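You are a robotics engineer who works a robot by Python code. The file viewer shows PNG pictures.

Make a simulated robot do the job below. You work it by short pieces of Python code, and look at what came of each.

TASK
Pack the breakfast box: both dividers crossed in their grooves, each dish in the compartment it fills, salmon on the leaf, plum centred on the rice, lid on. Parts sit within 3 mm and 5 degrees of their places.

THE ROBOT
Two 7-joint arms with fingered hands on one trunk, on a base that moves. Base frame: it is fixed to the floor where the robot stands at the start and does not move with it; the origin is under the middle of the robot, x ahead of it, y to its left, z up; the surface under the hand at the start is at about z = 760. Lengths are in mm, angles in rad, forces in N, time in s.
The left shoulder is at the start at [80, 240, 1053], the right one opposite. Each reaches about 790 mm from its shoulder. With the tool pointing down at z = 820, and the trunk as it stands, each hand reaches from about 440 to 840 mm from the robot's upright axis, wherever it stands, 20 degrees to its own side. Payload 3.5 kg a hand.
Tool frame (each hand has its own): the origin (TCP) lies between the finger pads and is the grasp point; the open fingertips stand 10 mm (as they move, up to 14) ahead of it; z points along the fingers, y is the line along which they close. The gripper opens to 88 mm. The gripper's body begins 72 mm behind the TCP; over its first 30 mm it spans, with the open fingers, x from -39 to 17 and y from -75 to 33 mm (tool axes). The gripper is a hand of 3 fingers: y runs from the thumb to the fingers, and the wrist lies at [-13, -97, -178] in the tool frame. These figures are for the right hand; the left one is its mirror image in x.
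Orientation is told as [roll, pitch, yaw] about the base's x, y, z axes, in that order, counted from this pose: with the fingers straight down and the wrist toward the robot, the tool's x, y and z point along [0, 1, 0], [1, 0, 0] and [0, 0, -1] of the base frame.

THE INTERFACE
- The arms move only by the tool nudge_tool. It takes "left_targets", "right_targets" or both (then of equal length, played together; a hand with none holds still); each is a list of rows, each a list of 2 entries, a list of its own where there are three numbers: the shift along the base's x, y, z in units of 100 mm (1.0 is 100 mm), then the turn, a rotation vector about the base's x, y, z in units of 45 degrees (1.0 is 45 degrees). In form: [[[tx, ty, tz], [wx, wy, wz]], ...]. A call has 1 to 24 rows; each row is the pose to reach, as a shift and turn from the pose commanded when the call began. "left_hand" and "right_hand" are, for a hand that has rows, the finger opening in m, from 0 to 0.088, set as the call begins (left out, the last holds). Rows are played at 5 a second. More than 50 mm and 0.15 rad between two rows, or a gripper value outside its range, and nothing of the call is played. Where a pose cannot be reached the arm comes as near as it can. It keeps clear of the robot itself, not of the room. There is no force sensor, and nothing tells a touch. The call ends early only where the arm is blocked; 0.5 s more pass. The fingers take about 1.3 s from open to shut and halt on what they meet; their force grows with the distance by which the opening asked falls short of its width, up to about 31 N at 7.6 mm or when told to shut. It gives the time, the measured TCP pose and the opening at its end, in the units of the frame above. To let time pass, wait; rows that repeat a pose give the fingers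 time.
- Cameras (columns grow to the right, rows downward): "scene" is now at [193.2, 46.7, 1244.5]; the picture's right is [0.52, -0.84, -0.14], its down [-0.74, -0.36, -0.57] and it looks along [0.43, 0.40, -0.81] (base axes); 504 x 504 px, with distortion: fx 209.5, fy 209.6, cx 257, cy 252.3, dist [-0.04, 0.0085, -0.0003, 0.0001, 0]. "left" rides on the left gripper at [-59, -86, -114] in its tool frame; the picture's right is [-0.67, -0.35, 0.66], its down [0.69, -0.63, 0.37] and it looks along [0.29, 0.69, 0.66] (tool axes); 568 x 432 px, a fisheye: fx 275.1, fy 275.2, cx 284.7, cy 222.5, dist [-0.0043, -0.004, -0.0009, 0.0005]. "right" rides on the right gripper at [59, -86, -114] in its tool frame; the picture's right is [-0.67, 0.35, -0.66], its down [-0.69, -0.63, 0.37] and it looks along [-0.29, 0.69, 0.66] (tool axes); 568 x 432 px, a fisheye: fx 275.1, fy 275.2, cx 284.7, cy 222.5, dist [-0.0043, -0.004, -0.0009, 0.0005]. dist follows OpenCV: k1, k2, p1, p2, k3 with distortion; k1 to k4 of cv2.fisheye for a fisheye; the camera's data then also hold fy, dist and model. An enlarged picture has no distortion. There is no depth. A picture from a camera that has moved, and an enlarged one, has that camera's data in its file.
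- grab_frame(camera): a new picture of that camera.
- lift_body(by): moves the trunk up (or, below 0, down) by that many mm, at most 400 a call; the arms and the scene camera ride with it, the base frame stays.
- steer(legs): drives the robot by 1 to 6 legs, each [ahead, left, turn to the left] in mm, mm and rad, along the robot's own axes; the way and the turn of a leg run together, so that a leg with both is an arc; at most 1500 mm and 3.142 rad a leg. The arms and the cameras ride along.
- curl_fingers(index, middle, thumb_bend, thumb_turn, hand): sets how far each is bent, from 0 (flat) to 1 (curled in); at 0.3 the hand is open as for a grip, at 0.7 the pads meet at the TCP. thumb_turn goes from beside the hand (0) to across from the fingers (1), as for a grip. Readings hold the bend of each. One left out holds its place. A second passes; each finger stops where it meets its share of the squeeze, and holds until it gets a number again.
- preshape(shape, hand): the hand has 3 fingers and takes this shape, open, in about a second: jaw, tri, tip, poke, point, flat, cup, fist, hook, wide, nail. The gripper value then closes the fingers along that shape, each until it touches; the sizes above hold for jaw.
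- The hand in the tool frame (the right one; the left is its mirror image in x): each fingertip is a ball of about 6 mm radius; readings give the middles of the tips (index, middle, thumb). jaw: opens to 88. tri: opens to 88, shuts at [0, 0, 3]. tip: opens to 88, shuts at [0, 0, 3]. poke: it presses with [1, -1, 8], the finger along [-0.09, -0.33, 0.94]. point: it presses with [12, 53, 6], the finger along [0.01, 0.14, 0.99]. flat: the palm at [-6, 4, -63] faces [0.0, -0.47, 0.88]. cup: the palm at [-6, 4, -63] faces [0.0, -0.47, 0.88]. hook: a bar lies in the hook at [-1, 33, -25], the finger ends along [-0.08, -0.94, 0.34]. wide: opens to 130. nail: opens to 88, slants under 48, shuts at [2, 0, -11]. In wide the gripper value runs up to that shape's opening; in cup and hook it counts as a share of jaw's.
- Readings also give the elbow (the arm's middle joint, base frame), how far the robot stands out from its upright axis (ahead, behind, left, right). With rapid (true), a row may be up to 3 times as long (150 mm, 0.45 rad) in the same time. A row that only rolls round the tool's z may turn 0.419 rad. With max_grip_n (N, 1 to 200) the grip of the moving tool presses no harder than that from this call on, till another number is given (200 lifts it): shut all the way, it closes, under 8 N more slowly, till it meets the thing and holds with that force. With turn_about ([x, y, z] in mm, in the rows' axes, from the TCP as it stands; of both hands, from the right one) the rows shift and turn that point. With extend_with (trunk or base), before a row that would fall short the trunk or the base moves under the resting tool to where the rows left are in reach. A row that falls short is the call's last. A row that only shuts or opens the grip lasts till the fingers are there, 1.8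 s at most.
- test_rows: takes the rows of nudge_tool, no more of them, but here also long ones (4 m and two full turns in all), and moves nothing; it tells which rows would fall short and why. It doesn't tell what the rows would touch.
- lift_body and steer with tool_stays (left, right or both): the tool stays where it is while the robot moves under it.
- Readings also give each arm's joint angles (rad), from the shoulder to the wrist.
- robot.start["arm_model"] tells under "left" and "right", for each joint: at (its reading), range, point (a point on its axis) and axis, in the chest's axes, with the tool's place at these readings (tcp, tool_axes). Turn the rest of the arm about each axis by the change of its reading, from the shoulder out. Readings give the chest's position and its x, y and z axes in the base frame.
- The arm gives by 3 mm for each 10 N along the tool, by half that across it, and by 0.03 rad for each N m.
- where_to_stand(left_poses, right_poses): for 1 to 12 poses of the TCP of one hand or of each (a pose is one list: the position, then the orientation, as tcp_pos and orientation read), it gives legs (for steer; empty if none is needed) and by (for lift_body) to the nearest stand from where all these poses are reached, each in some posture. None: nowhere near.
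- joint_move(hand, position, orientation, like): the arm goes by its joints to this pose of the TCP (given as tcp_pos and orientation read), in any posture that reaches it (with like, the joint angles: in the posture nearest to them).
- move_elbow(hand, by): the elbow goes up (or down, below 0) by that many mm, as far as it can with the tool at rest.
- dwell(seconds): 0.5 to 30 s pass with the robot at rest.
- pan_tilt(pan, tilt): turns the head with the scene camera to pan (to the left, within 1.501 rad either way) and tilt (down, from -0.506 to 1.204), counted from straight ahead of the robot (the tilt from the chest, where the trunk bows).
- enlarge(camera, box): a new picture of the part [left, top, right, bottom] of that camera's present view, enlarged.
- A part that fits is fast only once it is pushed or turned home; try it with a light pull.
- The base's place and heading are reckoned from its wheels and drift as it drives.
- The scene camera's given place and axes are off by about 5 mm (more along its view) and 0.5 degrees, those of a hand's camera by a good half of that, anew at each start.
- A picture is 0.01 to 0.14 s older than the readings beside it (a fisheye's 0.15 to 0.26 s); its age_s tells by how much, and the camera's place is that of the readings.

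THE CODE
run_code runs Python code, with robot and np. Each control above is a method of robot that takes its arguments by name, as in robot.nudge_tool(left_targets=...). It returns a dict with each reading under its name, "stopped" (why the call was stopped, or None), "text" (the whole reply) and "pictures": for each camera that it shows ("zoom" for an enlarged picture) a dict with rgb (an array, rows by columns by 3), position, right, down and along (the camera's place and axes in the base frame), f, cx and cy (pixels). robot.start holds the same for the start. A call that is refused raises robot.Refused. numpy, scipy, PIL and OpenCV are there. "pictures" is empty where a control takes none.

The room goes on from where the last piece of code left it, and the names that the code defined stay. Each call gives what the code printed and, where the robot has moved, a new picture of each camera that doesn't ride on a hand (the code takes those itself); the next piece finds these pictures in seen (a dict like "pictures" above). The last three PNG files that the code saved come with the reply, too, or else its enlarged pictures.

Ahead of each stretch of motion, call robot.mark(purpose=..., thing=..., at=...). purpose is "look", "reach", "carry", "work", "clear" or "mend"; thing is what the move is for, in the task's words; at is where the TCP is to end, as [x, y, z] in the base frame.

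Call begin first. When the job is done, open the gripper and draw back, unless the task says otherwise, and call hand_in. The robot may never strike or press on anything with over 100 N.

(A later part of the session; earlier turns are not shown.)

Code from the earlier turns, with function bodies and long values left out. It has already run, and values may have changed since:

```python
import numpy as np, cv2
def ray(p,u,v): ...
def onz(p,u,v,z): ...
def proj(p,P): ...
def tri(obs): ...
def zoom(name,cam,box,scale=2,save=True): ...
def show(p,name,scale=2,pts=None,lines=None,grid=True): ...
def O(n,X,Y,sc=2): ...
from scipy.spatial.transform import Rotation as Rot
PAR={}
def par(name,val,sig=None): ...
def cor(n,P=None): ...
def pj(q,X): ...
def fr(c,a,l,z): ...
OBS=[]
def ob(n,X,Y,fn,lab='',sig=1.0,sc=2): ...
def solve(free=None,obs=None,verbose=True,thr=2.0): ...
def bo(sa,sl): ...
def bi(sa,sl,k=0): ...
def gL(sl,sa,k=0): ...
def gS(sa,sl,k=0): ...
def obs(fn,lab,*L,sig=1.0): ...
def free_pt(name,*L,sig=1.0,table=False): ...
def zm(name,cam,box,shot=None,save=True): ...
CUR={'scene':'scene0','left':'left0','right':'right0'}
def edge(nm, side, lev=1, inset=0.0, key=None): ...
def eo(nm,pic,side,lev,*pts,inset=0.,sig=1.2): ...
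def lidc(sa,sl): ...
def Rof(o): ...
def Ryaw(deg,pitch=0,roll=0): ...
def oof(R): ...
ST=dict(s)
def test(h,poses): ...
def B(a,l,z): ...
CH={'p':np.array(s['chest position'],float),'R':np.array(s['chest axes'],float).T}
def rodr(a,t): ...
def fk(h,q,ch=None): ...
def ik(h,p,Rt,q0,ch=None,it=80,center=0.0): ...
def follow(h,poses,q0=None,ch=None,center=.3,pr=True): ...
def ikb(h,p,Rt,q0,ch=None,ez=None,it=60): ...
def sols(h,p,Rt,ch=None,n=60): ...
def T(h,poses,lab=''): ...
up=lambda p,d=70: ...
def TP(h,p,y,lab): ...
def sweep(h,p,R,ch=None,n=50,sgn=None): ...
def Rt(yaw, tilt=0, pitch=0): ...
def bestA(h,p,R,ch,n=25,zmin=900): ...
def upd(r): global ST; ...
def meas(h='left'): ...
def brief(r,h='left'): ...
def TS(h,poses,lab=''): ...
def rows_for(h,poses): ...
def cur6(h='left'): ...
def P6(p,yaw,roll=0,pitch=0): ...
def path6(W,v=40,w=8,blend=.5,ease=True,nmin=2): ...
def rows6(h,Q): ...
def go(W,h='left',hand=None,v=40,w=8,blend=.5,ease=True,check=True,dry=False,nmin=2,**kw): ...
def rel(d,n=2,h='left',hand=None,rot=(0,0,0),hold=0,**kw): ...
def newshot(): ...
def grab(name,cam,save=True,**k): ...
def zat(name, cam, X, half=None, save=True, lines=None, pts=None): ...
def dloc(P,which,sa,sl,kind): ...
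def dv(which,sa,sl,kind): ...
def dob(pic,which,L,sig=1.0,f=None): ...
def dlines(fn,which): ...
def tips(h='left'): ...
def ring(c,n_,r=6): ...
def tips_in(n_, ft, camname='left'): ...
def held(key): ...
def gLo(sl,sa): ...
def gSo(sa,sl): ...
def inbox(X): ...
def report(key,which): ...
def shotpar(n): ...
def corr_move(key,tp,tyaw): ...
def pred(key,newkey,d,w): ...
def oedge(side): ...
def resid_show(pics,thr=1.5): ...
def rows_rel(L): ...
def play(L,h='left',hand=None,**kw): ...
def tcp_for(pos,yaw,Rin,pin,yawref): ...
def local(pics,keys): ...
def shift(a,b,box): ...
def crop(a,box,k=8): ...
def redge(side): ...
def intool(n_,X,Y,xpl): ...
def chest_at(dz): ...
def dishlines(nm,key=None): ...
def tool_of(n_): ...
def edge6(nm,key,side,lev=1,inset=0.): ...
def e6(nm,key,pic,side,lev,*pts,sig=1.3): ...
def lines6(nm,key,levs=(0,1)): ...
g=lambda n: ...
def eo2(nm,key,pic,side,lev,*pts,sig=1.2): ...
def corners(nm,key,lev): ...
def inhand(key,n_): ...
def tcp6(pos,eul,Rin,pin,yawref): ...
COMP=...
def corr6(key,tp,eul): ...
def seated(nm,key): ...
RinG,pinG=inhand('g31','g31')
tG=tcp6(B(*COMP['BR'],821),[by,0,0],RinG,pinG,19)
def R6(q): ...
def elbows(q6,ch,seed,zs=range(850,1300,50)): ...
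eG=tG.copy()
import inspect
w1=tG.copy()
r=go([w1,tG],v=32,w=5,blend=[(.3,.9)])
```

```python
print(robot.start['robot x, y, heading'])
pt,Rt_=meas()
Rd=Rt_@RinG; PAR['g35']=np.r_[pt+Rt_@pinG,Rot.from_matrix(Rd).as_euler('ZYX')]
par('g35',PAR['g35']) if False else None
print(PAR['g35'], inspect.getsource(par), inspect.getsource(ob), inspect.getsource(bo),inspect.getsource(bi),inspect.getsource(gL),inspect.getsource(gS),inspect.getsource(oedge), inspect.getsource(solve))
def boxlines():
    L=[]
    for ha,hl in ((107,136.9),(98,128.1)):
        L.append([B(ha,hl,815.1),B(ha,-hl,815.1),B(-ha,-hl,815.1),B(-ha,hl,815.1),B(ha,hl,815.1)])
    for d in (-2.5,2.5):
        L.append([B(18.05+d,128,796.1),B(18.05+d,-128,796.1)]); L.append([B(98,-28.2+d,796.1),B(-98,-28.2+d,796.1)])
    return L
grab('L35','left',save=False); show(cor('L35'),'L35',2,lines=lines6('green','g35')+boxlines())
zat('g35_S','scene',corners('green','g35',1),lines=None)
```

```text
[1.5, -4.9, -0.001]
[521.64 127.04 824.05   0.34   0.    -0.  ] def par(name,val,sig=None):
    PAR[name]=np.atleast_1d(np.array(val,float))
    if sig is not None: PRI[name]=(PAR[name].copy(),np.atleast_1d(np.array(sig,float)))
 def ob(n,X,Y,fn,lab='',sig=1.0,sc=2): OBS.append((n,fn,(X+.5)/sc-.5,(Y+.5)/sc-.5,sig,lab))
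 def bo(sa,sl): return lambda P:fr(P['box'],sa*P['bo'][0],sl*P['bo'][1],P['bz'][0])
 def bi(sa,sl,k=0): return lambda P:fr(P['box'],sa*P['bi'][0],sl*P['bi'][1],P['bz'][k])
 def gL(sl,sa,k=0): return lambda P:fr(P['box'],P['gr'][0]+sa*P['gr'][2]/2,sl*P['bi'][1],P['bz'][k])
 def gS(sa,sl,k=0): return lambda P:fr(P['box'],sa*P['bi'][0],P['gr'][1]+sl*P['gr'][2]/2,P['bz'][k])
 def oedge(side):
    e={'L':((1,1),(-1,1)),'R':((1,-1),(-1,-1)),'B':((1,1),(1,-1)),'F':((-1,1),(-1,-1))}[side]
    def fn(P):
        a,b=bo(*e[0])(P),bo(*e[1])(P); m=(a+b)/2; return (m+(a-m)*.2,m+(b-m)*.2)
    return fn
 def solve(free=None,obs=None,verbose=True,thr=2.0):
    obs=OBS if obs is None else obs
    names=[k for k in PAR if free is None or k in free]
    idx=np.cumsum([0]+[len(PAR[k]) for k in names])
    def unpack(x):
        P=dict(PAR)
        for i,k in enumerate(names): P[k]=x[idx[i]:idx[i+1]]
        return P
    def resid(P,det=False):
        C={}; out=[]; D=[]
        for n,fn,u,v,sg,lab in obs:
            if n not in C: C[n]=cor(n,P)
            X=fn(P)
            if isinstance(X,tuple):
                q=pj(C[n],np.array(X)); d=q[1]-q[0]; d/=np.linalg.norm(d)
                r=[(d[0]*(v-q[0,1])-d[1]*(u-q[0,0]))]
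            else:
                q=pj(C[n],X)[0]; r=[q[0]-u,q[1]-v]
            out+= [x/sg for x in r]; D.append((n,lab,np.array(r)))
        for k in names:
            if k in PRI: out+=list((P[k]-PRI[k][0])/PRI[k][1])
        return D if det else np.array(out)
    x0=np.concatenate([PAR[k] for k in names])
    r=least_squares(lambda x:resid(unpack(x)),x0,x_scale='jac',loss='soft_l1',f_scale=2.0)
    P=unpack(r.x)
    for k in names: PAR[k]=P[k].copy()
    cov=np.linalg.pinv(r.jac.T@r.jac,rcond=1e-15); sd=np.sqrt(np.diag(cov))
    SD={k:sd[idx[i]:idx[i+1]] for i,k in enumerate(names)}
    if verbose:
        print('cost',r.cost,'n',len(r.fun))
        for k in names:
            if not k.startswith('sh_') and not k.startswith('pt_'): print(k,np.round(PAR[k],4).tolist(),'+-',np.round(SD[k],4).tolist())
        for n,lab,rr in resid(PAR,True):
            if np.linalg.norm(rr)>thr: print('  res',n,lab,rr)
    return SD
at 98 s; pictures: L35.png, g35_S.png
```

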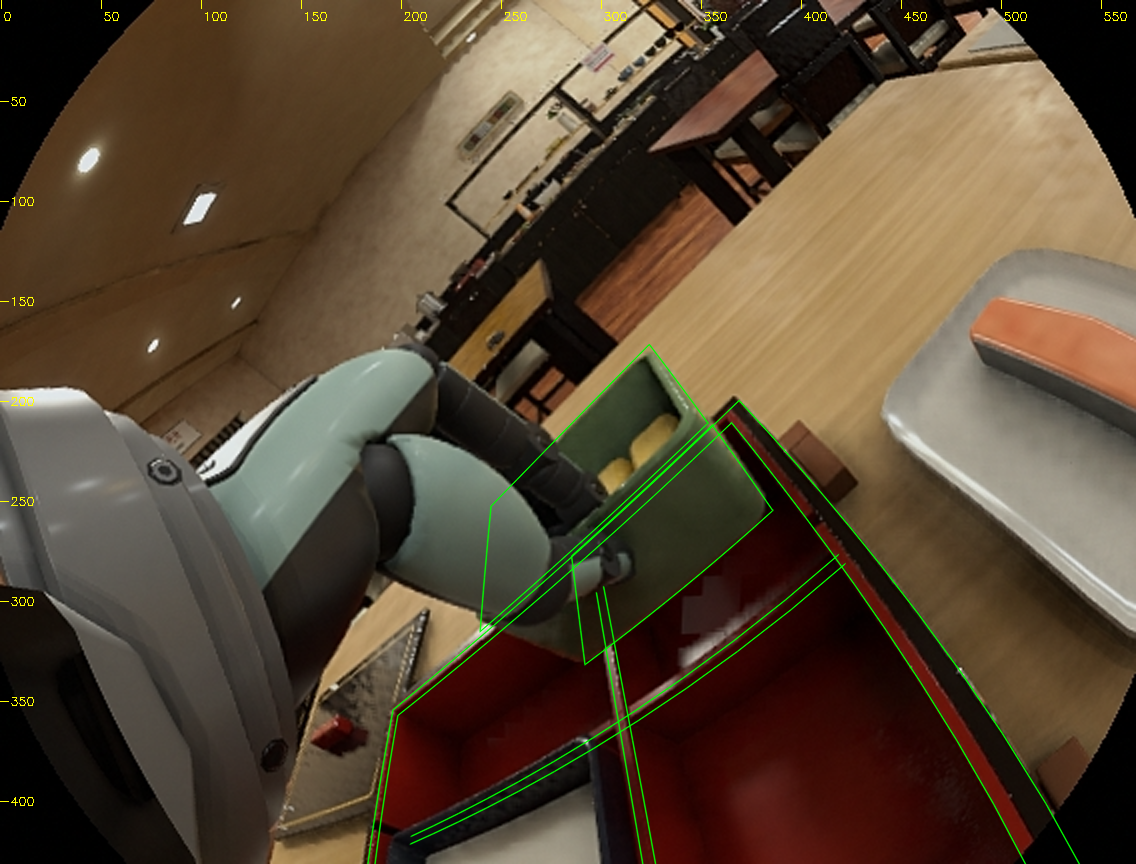

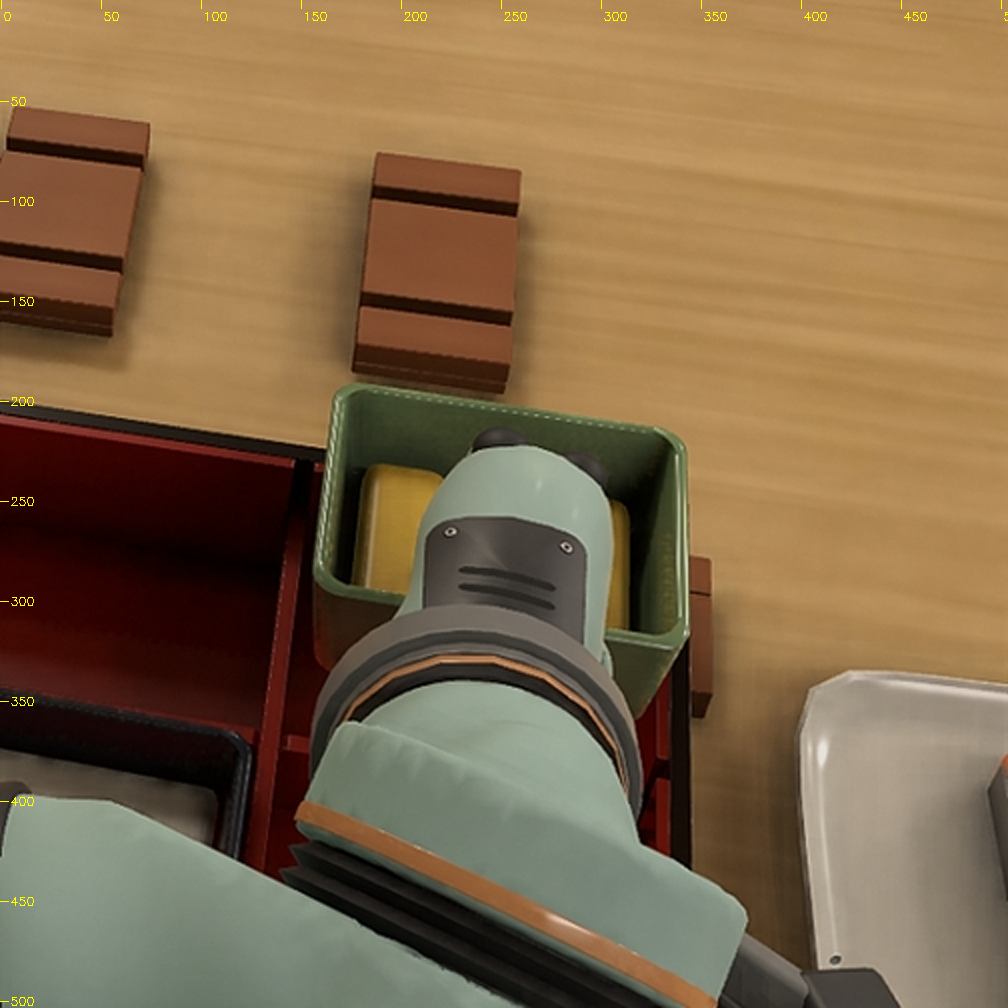

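```python
zm('g35_A','left',[270,160,440,345],save=False); show(cor('g35_A'),'g35_A',2)
zm('g35_B','left',[170,270,520,432],save=False); show(cor('g35_B'),'g35_B',2)
zm('g35_S2','scene',[235,258,355,372],save=False); show(cor('g35_S2'),'g35_S2',2)
```

```text
at 98 s; pictures: g35_A.png, g35_B.png, g35_S2.png
```

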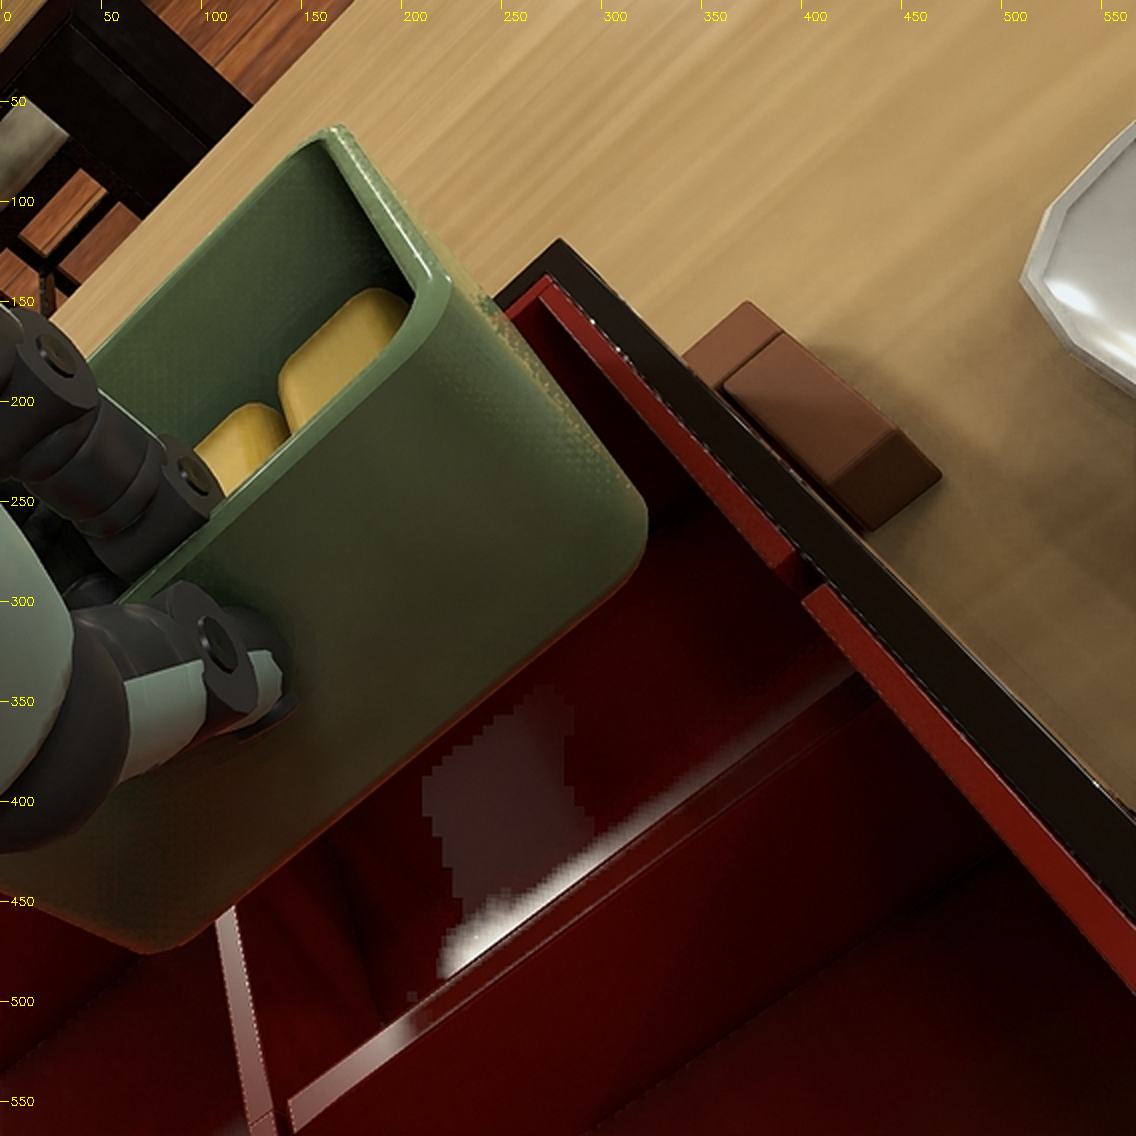

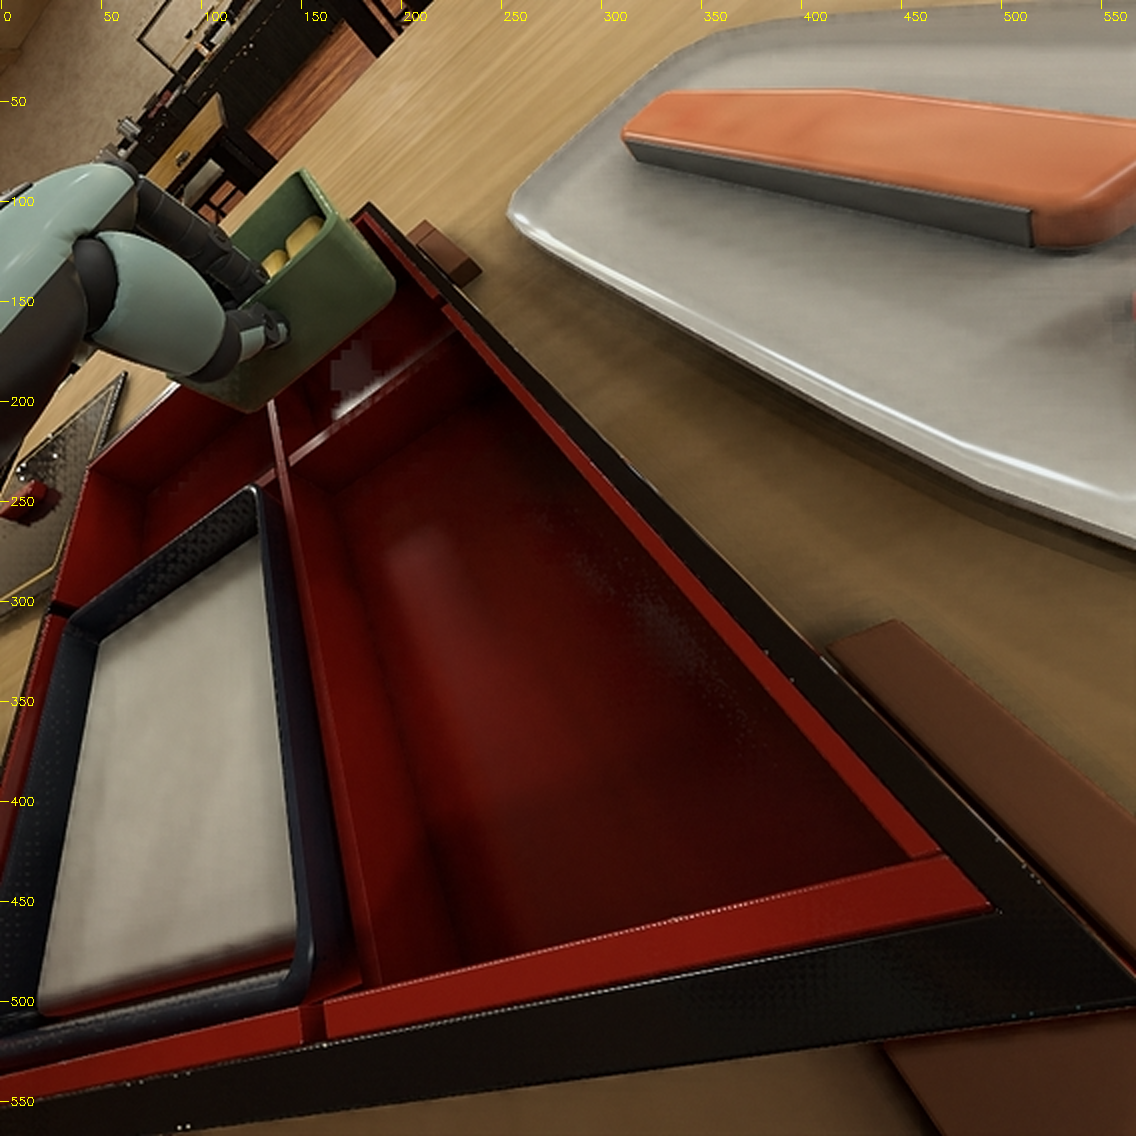

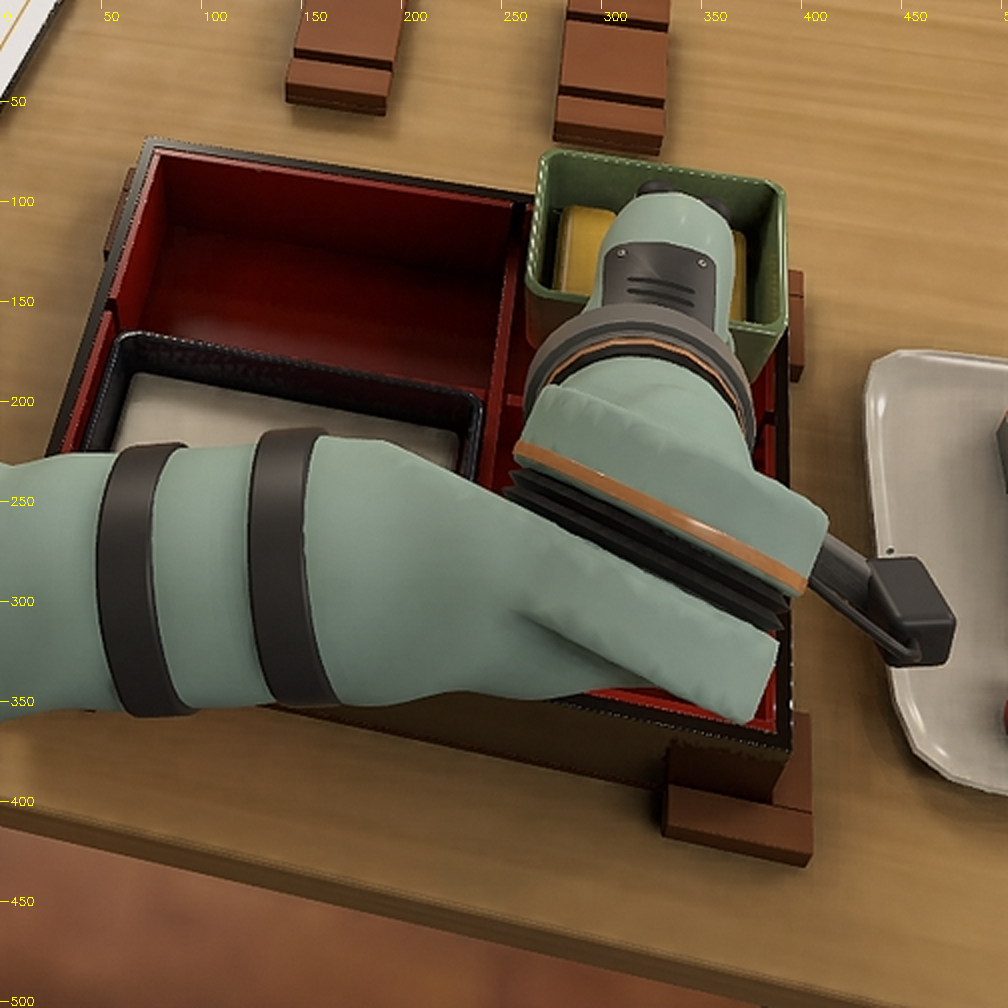

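```python
par('g35',PAR['g35'],[4,4,4,.05,.05,.05])
ob('g35_A',560,239,bo(1,-1),'boBR'); ob('g35_A',782,568,gL(-1,1),'gL'); ob('g35_A',803,601,gL(-1,-1),'gL')
for x,y in [(865,537),(1130,811)]: ob('g35_A',x,y,oedge('R'),'oR')
ob('g35_B',912,856,bi(-1,-1),'biFR',1.5); ob('g35_B',326,1003,gS(-1,-1),'gS',1.5); ob('g35_B',301,1008,gS(-1,1),'gS',1.5); ob('g35_B',369,203,bo(1,-1),'boBR')
ob('g35_S2',148,138,bo(1,1),'boBL'); ob('g35_S2',792,750,bo(-1,-1),'boFR')
for x,y in [(300,160),(500,190)]: ob('g35_S2',x,y,oedge('B'),'oB')
for x,y in [(50,450)]: ob('g35_S2',x,y,oedge('L'),'oL')
for x,y in [(790,430)]: ob('g35_S2',x,y,oedge('R'),'oR')
e6('green','g35','g35_A','B',1,(100,346),(290,156))
e6('green','g35','g35_A','R',1,(356,142),(440,262))
e6('green','g35','g35_A','F',0,(590,611),(260,886))
e6('green','g35','g35_A','L',0,(10,896),(110,941))
e6('green','g35','g35_A','F',1,(380,378),(220,528),sig=2.5)
e6('green','g35','g35_S','B',1,(380,385),(650,425))
e6('green','g35','g35_S','L',1,(332,410),(315,555))
e6('green','g35','g35_S','R',1,(686,455),(689,615))
e6('green','g35','g35_S','F',1,(350,599),(395,605),(620,644),(655,647))
local(['g35_A','g35_B','g35_S','g35_S2'],['g35'])
print(inbox(PAR['g35'][:3]),np.degrees(PAR['g35'][3:]),COMP)
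show(cor('g35_A'),'o1',2,lines=lines6('green','g35')+boxlines());show(cor('g35_S'),'o2',2,lines=lines6('green','g35')+boxlines())
```

```text
res g35_A gL [-3.33  0.25]
  res g35_B biFR [2.41 1.49]
  res g35_B gS [ 0.69 -1.77]
  res g35_B gS [ 0.98 -1.36]
g35 [512.651, 126.7108, 826.582, 0.3559, 0.065, 0.0455] [0.745, 0.564, 0.494, 0.008, 0.007, 0.006]
sh_left35 [0.7244, 1.7071, -0.6043, 0.0005, 0.0009, 0.0001] [0.287, 0.265, 0.214, 0.001, 0.001, 0.001]
sh_scene35 [-0.1827, 0.1238, -0.2714, -0.0002, -0.0003, 0.0004] [0.484, 0.484, 0.569, 0.001, 0.001, 0.001]
[ 50.98 -77.26 826.58] [20.39  3.72  2.61] {'FL': (np.float64(-41.198587358089966), np.float64(51.21013553225922)), 'FR': (np.float64(-41.198587358089966), np.float64(-79.38679378577368)), 'BL': (np.float64(59.253809988101224), np.float64(51.21013553225922)), 'BR': (np.float64(59.253809988101224), np.float64(-79.38679378577368))}
at 98 s; pictures: o1.png, o2.png
```

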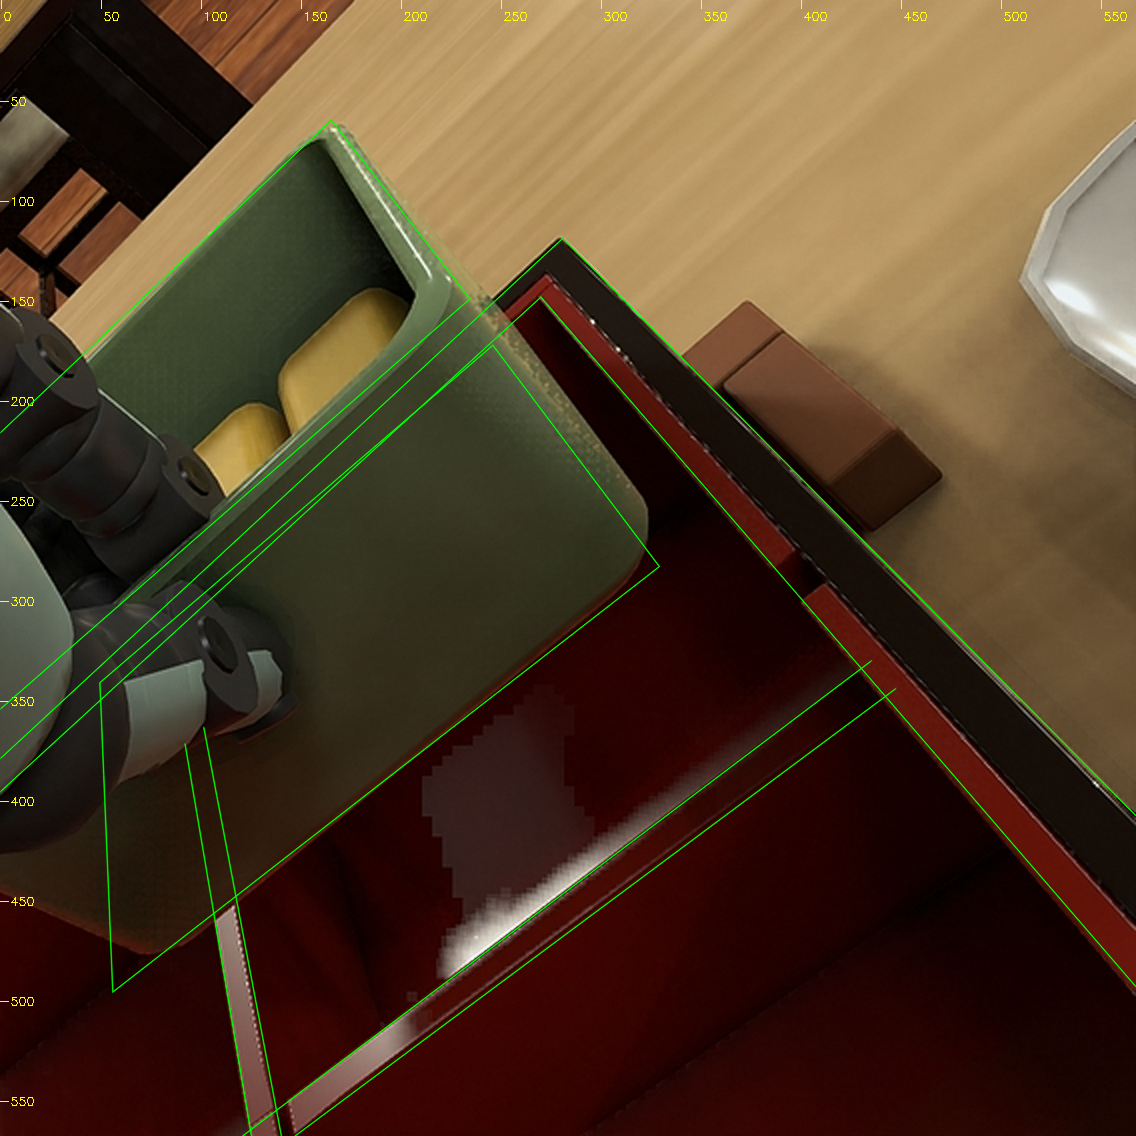

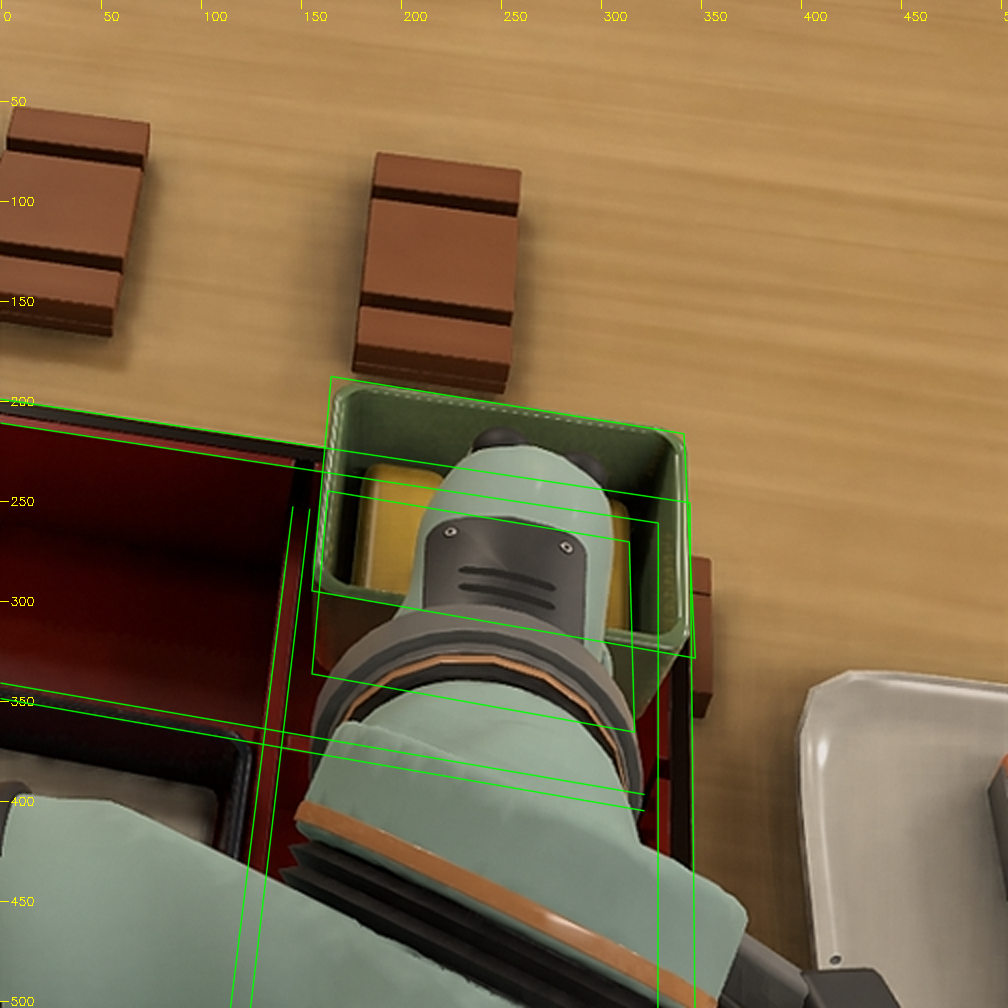

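```python
OBS[:]=[o for o in OBS if not (o[0]=='g35_A' and o[5]=='greenL0')]
def resall(pics,thr=1.2):
    for n,fn,u,v,sg,lab in OBS:
        if n in pics:
            C=cor(n); X=fn(PAR)
            if isinstance(X,tuple):
                q=pj(C,np.array(X)); d=q[1]-q[0]; d/=np.linalg.norm(d); r=np.array([(d[0]*(v-q[0,1])-d[1]*(u-q[0,0]))])
            else:
                q=pj(C,X)[0]; r=np.array([q[0]-u,q[1]-v])
            if np.linalg.norm(r)>thr: print('  r',n,lab,(round(2*u+.5),round(2*v+.5)),r.round(1))
local(['g35_A','g35_B','g35_S','g35_S2'],['g35']); resall(['g35_A','g35_B','g35_S','g35_S2'])
print(inbox(PAR['g35'][:3]),np.degrees(PAR['g35'][3:]))
show(cor('g35_A'),'o1',2,lines=lines6('green','g35')+boxlines());show(cor('g35_S'),'o2',2,lines=lines6('green','g35')+boxlines())
```

```text
  res g35_A gL [-3.43  0.1 ]
  res g35_B biFR [2.32 1.38]
  res g35_B gS [ 0.63 -1.86]
  res g35_B gS [ 0.92 -1.45]
g35 [516.5809, 125.7003, 823.7272, 0.3363, 0.0529, -0.0023] [0.892, 0.49, 0.637, 0.007, 0.006, 0.009]
sh_left35 [0.7648, 1.734, -0.6052, 0.0005, 0.0008, 0.0002] [0.285, 0.263, 0.212, 0.001, 0.001, 0.001]
sh_scene35 [-0.1654, -0.0473, -0.3576, 0.0, -0.0002, 0.0001] [0.481, 0.476, 0.583, 0.001, 0.001, 0.001]
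  r g35_A boBR (560, 239) [ 1.3 -0.5]
  r g35_A gL (782, 568) [-3.4  0.1]
  r g35_A oR (865, 537) [-2.1]
  r g35_B biFR (912, 856) [2.3 1.4]
  r g35_B gS (326, 1003) [ 0.6 -1.9]
  r g35_B gS (301, 1008) [ 0.9 -1.4]
[ 54.35 -79.52 823.73] [19.27  3.03 -0.13]
at 98 s; pictures: o1.png, o2.png
```

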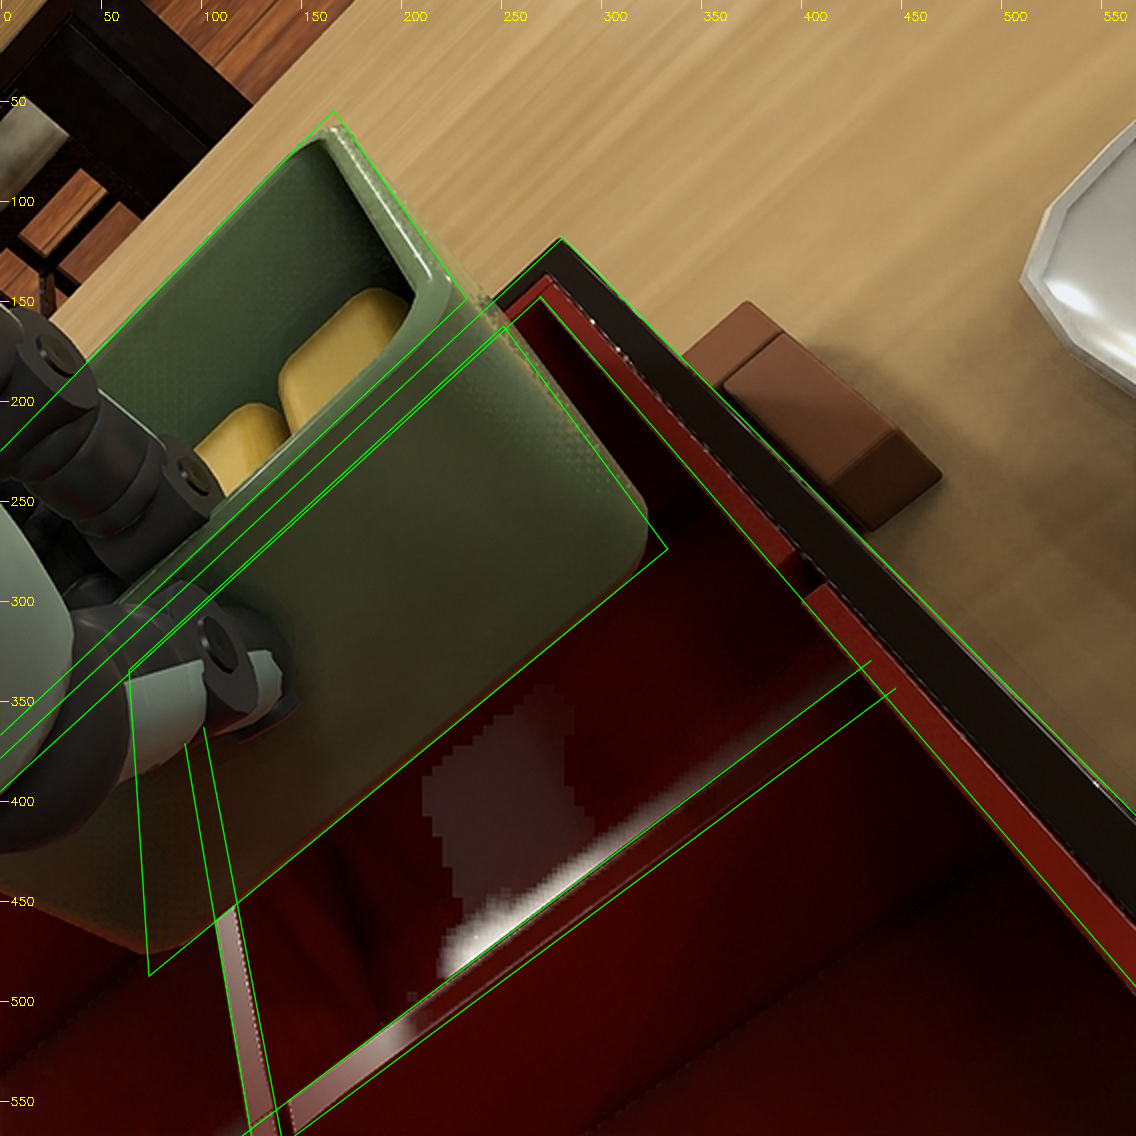

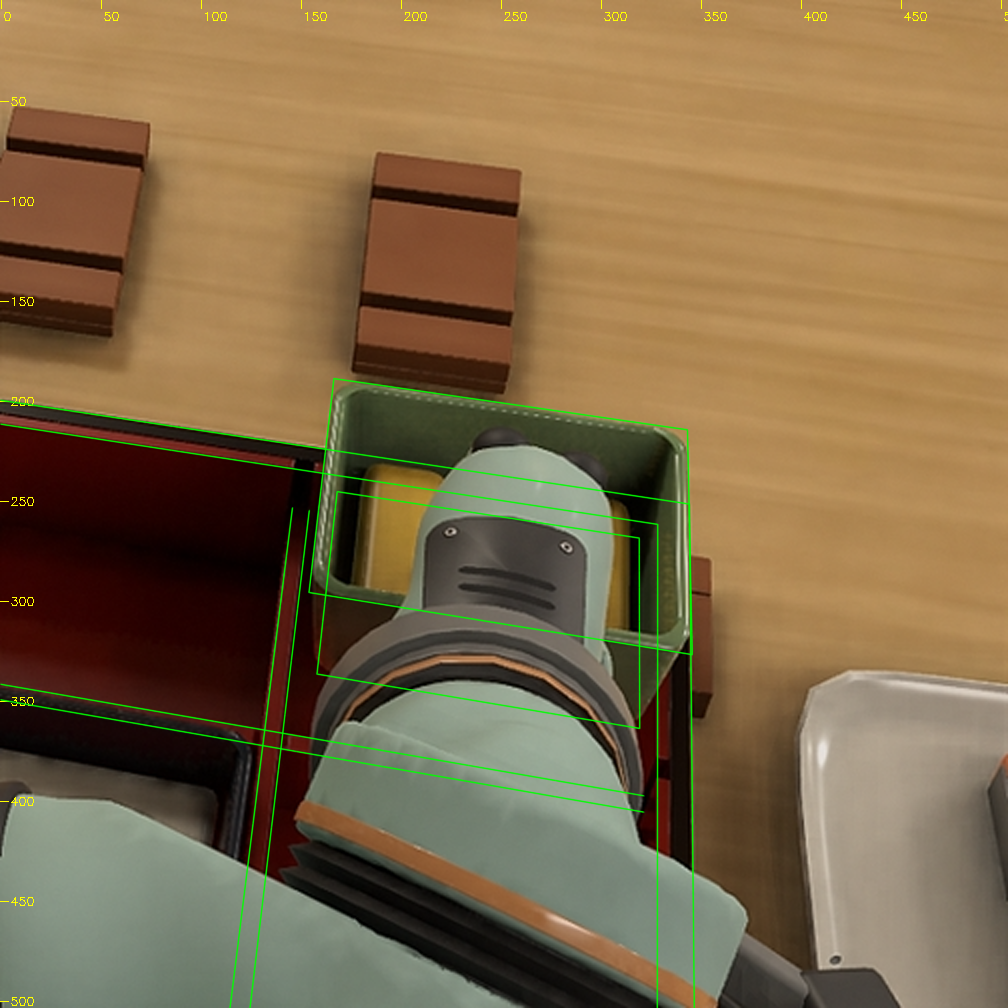

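```python
BY=PAR['box'][2]
d,w=corr6('g35',B(59.0,-79.2,823.7),[BY,np.radians(0.3),0]); print(d,w)
L=[(d*.5+[0,0,-2],w*.5),(d+[0,0,-8],w),(d+[0,0,-20],w),(d+[0,0,-33],w),(d+[0,0,-43],w),(d+[0,0,-49],w),(d+[0,0,-52],w)]
print(robot.test_rows(left_targets=rows_rel(L))['text'])
q6=cur6(); q6[:3]+=d+[0,0,-52]; q6[4]-=2.7
elbows(q6,CH,ST['left_joint angles'],zs=range(850,1050,25))
```

```text
[ 2.67  1.13 -1.61] [ 1.03 -2.53  0.1 ]
every row is in reach
left fingertips at the last pose, as now bent (base frame): [[496.0, 112.0, 805.0], [491.0, 126.0, 806.0], [485.0, 113.0, 804.0]]
    [ 0.34  0.25 -0.76  1.67 -0.21 -1.55  1.76] [138. 286. 925.] marg 0.65
    [ 0.49  0.38 -0.96  1.68 -0.   -1.71  2.01] [180. 317. 950.] marg 0.78
    [ 0.62  0.46 -1.13  1.69  0.16 -1.81  2.21] [213. 331. 975.] marg 0.79
    [ 0.75  0.51 -1.28  1.69  0.31 -1.88  2.38] [ 241.  336. 1000.] marg 0.62
    [ 0.87  0.54 -1.43  1.69  0.43 -1.93  2.53] [ 265.  336. 1025.] marg 0.47
at 98 s; pictures: scene
```

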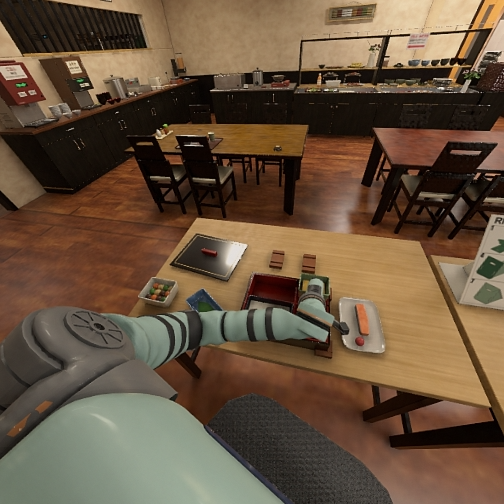

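```python
robot.mark(purpose='carry',thing='green dish',at=(meas()[0]+d+[0,0,-53]).round().tolist())
L[-1]=(d+[0,0,-53],w)
r=play(L); newshot()
zm('g36_A','left',[250,160,450,360],save=False); 
pt,Rt_=meas(); Rin,pin=inhand('g35','L35'); par('g36',np.r_[pt+Rt_@pin,Rot.from_matrix(Rt_@Rin).as_euler('ZYX')],[3,3,3,.04,.04,.04])
show(cor('g36_A'),'g36_A',2)
zm('g36_S','scene',[268,262,352,346],save=False); show(cor('g36_S'),'g36_S',2)
print(inbox(PAR['g36'][:3]),np.degrees(PAR['g36'][3:]),ST['left_fingertips'])
```

```text
t 100.0 stopped None pos [487.1, 115.1, 808.6] ori [ -0.74 -25.44  19.48] open 0.1 q [0.487, 0.387, -0.965, 1.695, -0.009, -1.717, 2.016] elb [176.9, 317.9, 949.7] chest [-5.2, -0.8, 1208.7] base [1.5, -4.9, -0.001]
[ 58.47 -79.28 772.67] [19.31 -0.04 -0.2 ] [[-5.9, 3.2, 3.9], [9.1, 4.1, 2.8], [-0.7, -6.0, 0.6]]
at 100 s; pictures: scene, g36_A.png, g36_S.png
```

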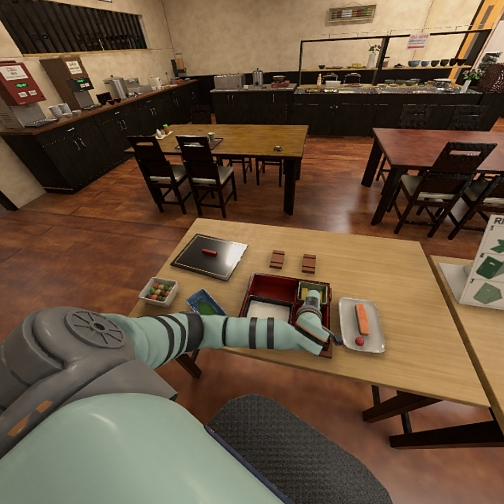

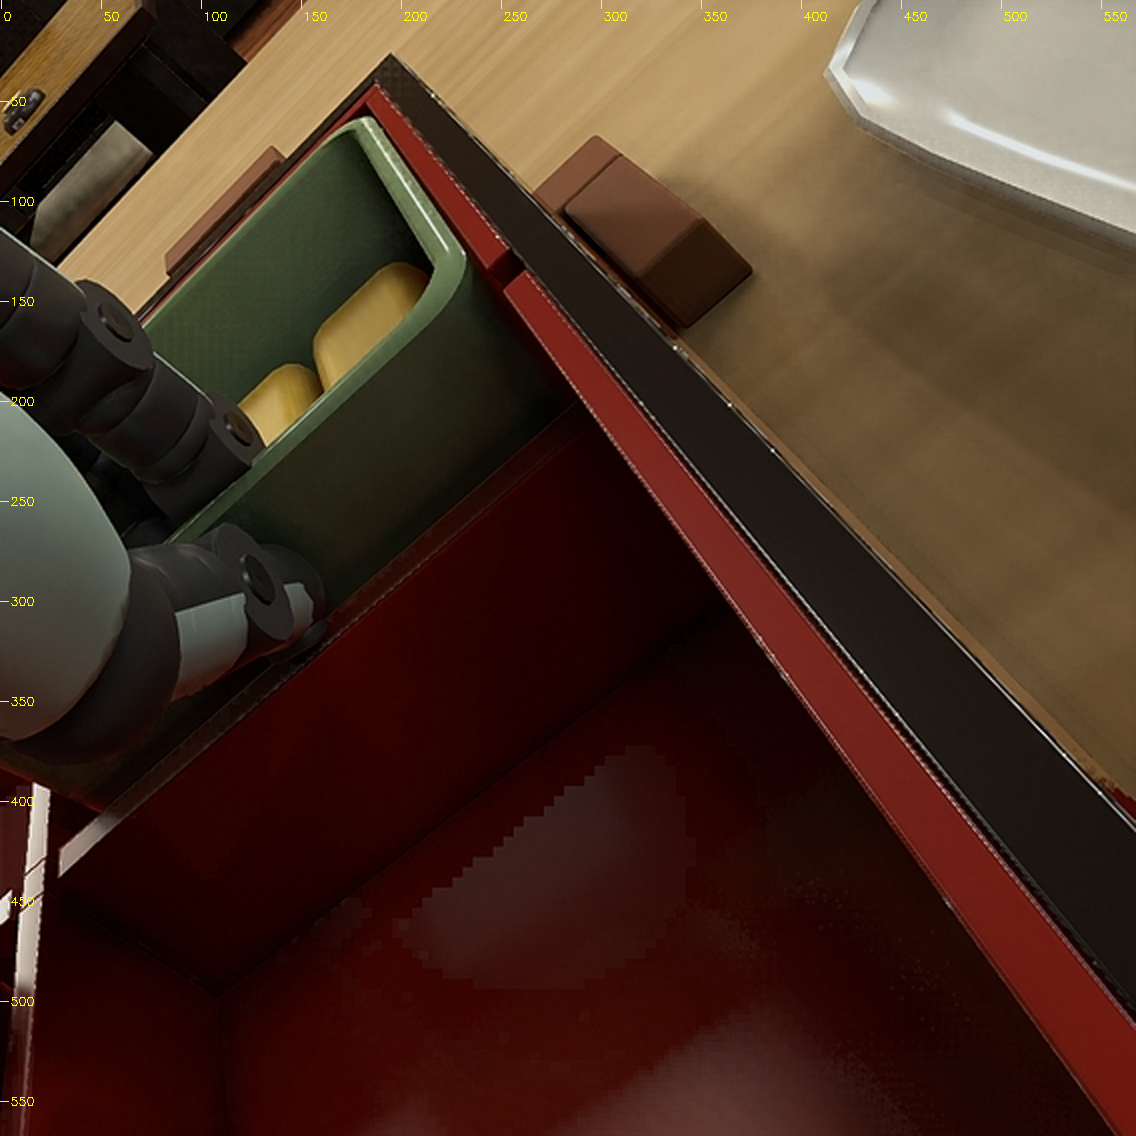

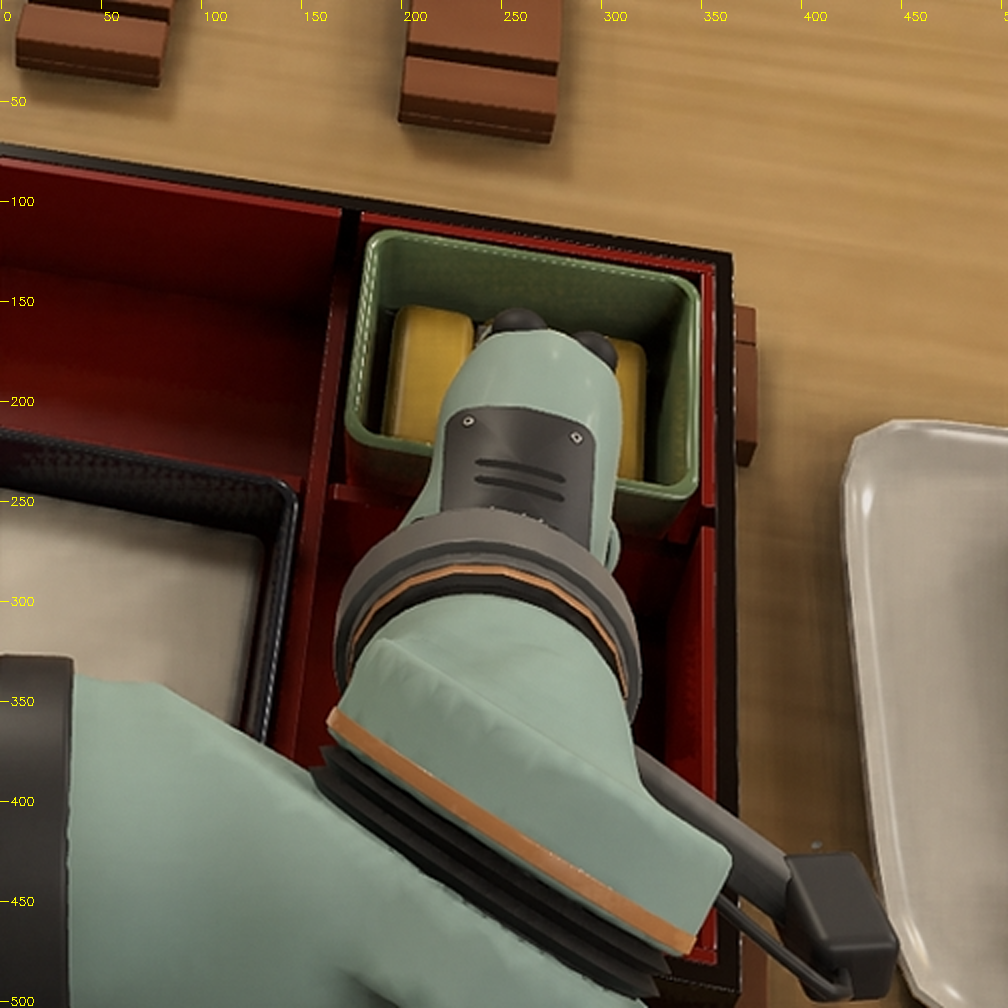

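```python
print('TCP in green frame',-Rin.T@pin, 'white',PAR['white'])
Xw=np.array([x for l in dishlines('white') for x in l])
zat('w36_S','scene',Xw,half=30,lines=dishlines('white'))
show(cor('w36_S'),'w36_raw',2)
show(cor('b34_S'),'b34_S',2)
```

```text
TCP in green frame [-35.43  -0.63  35.96] white [261.44 608.75   0.32]
at 100 s; pictures: w36_S.png, w36_raw.png, b34_S.png
```

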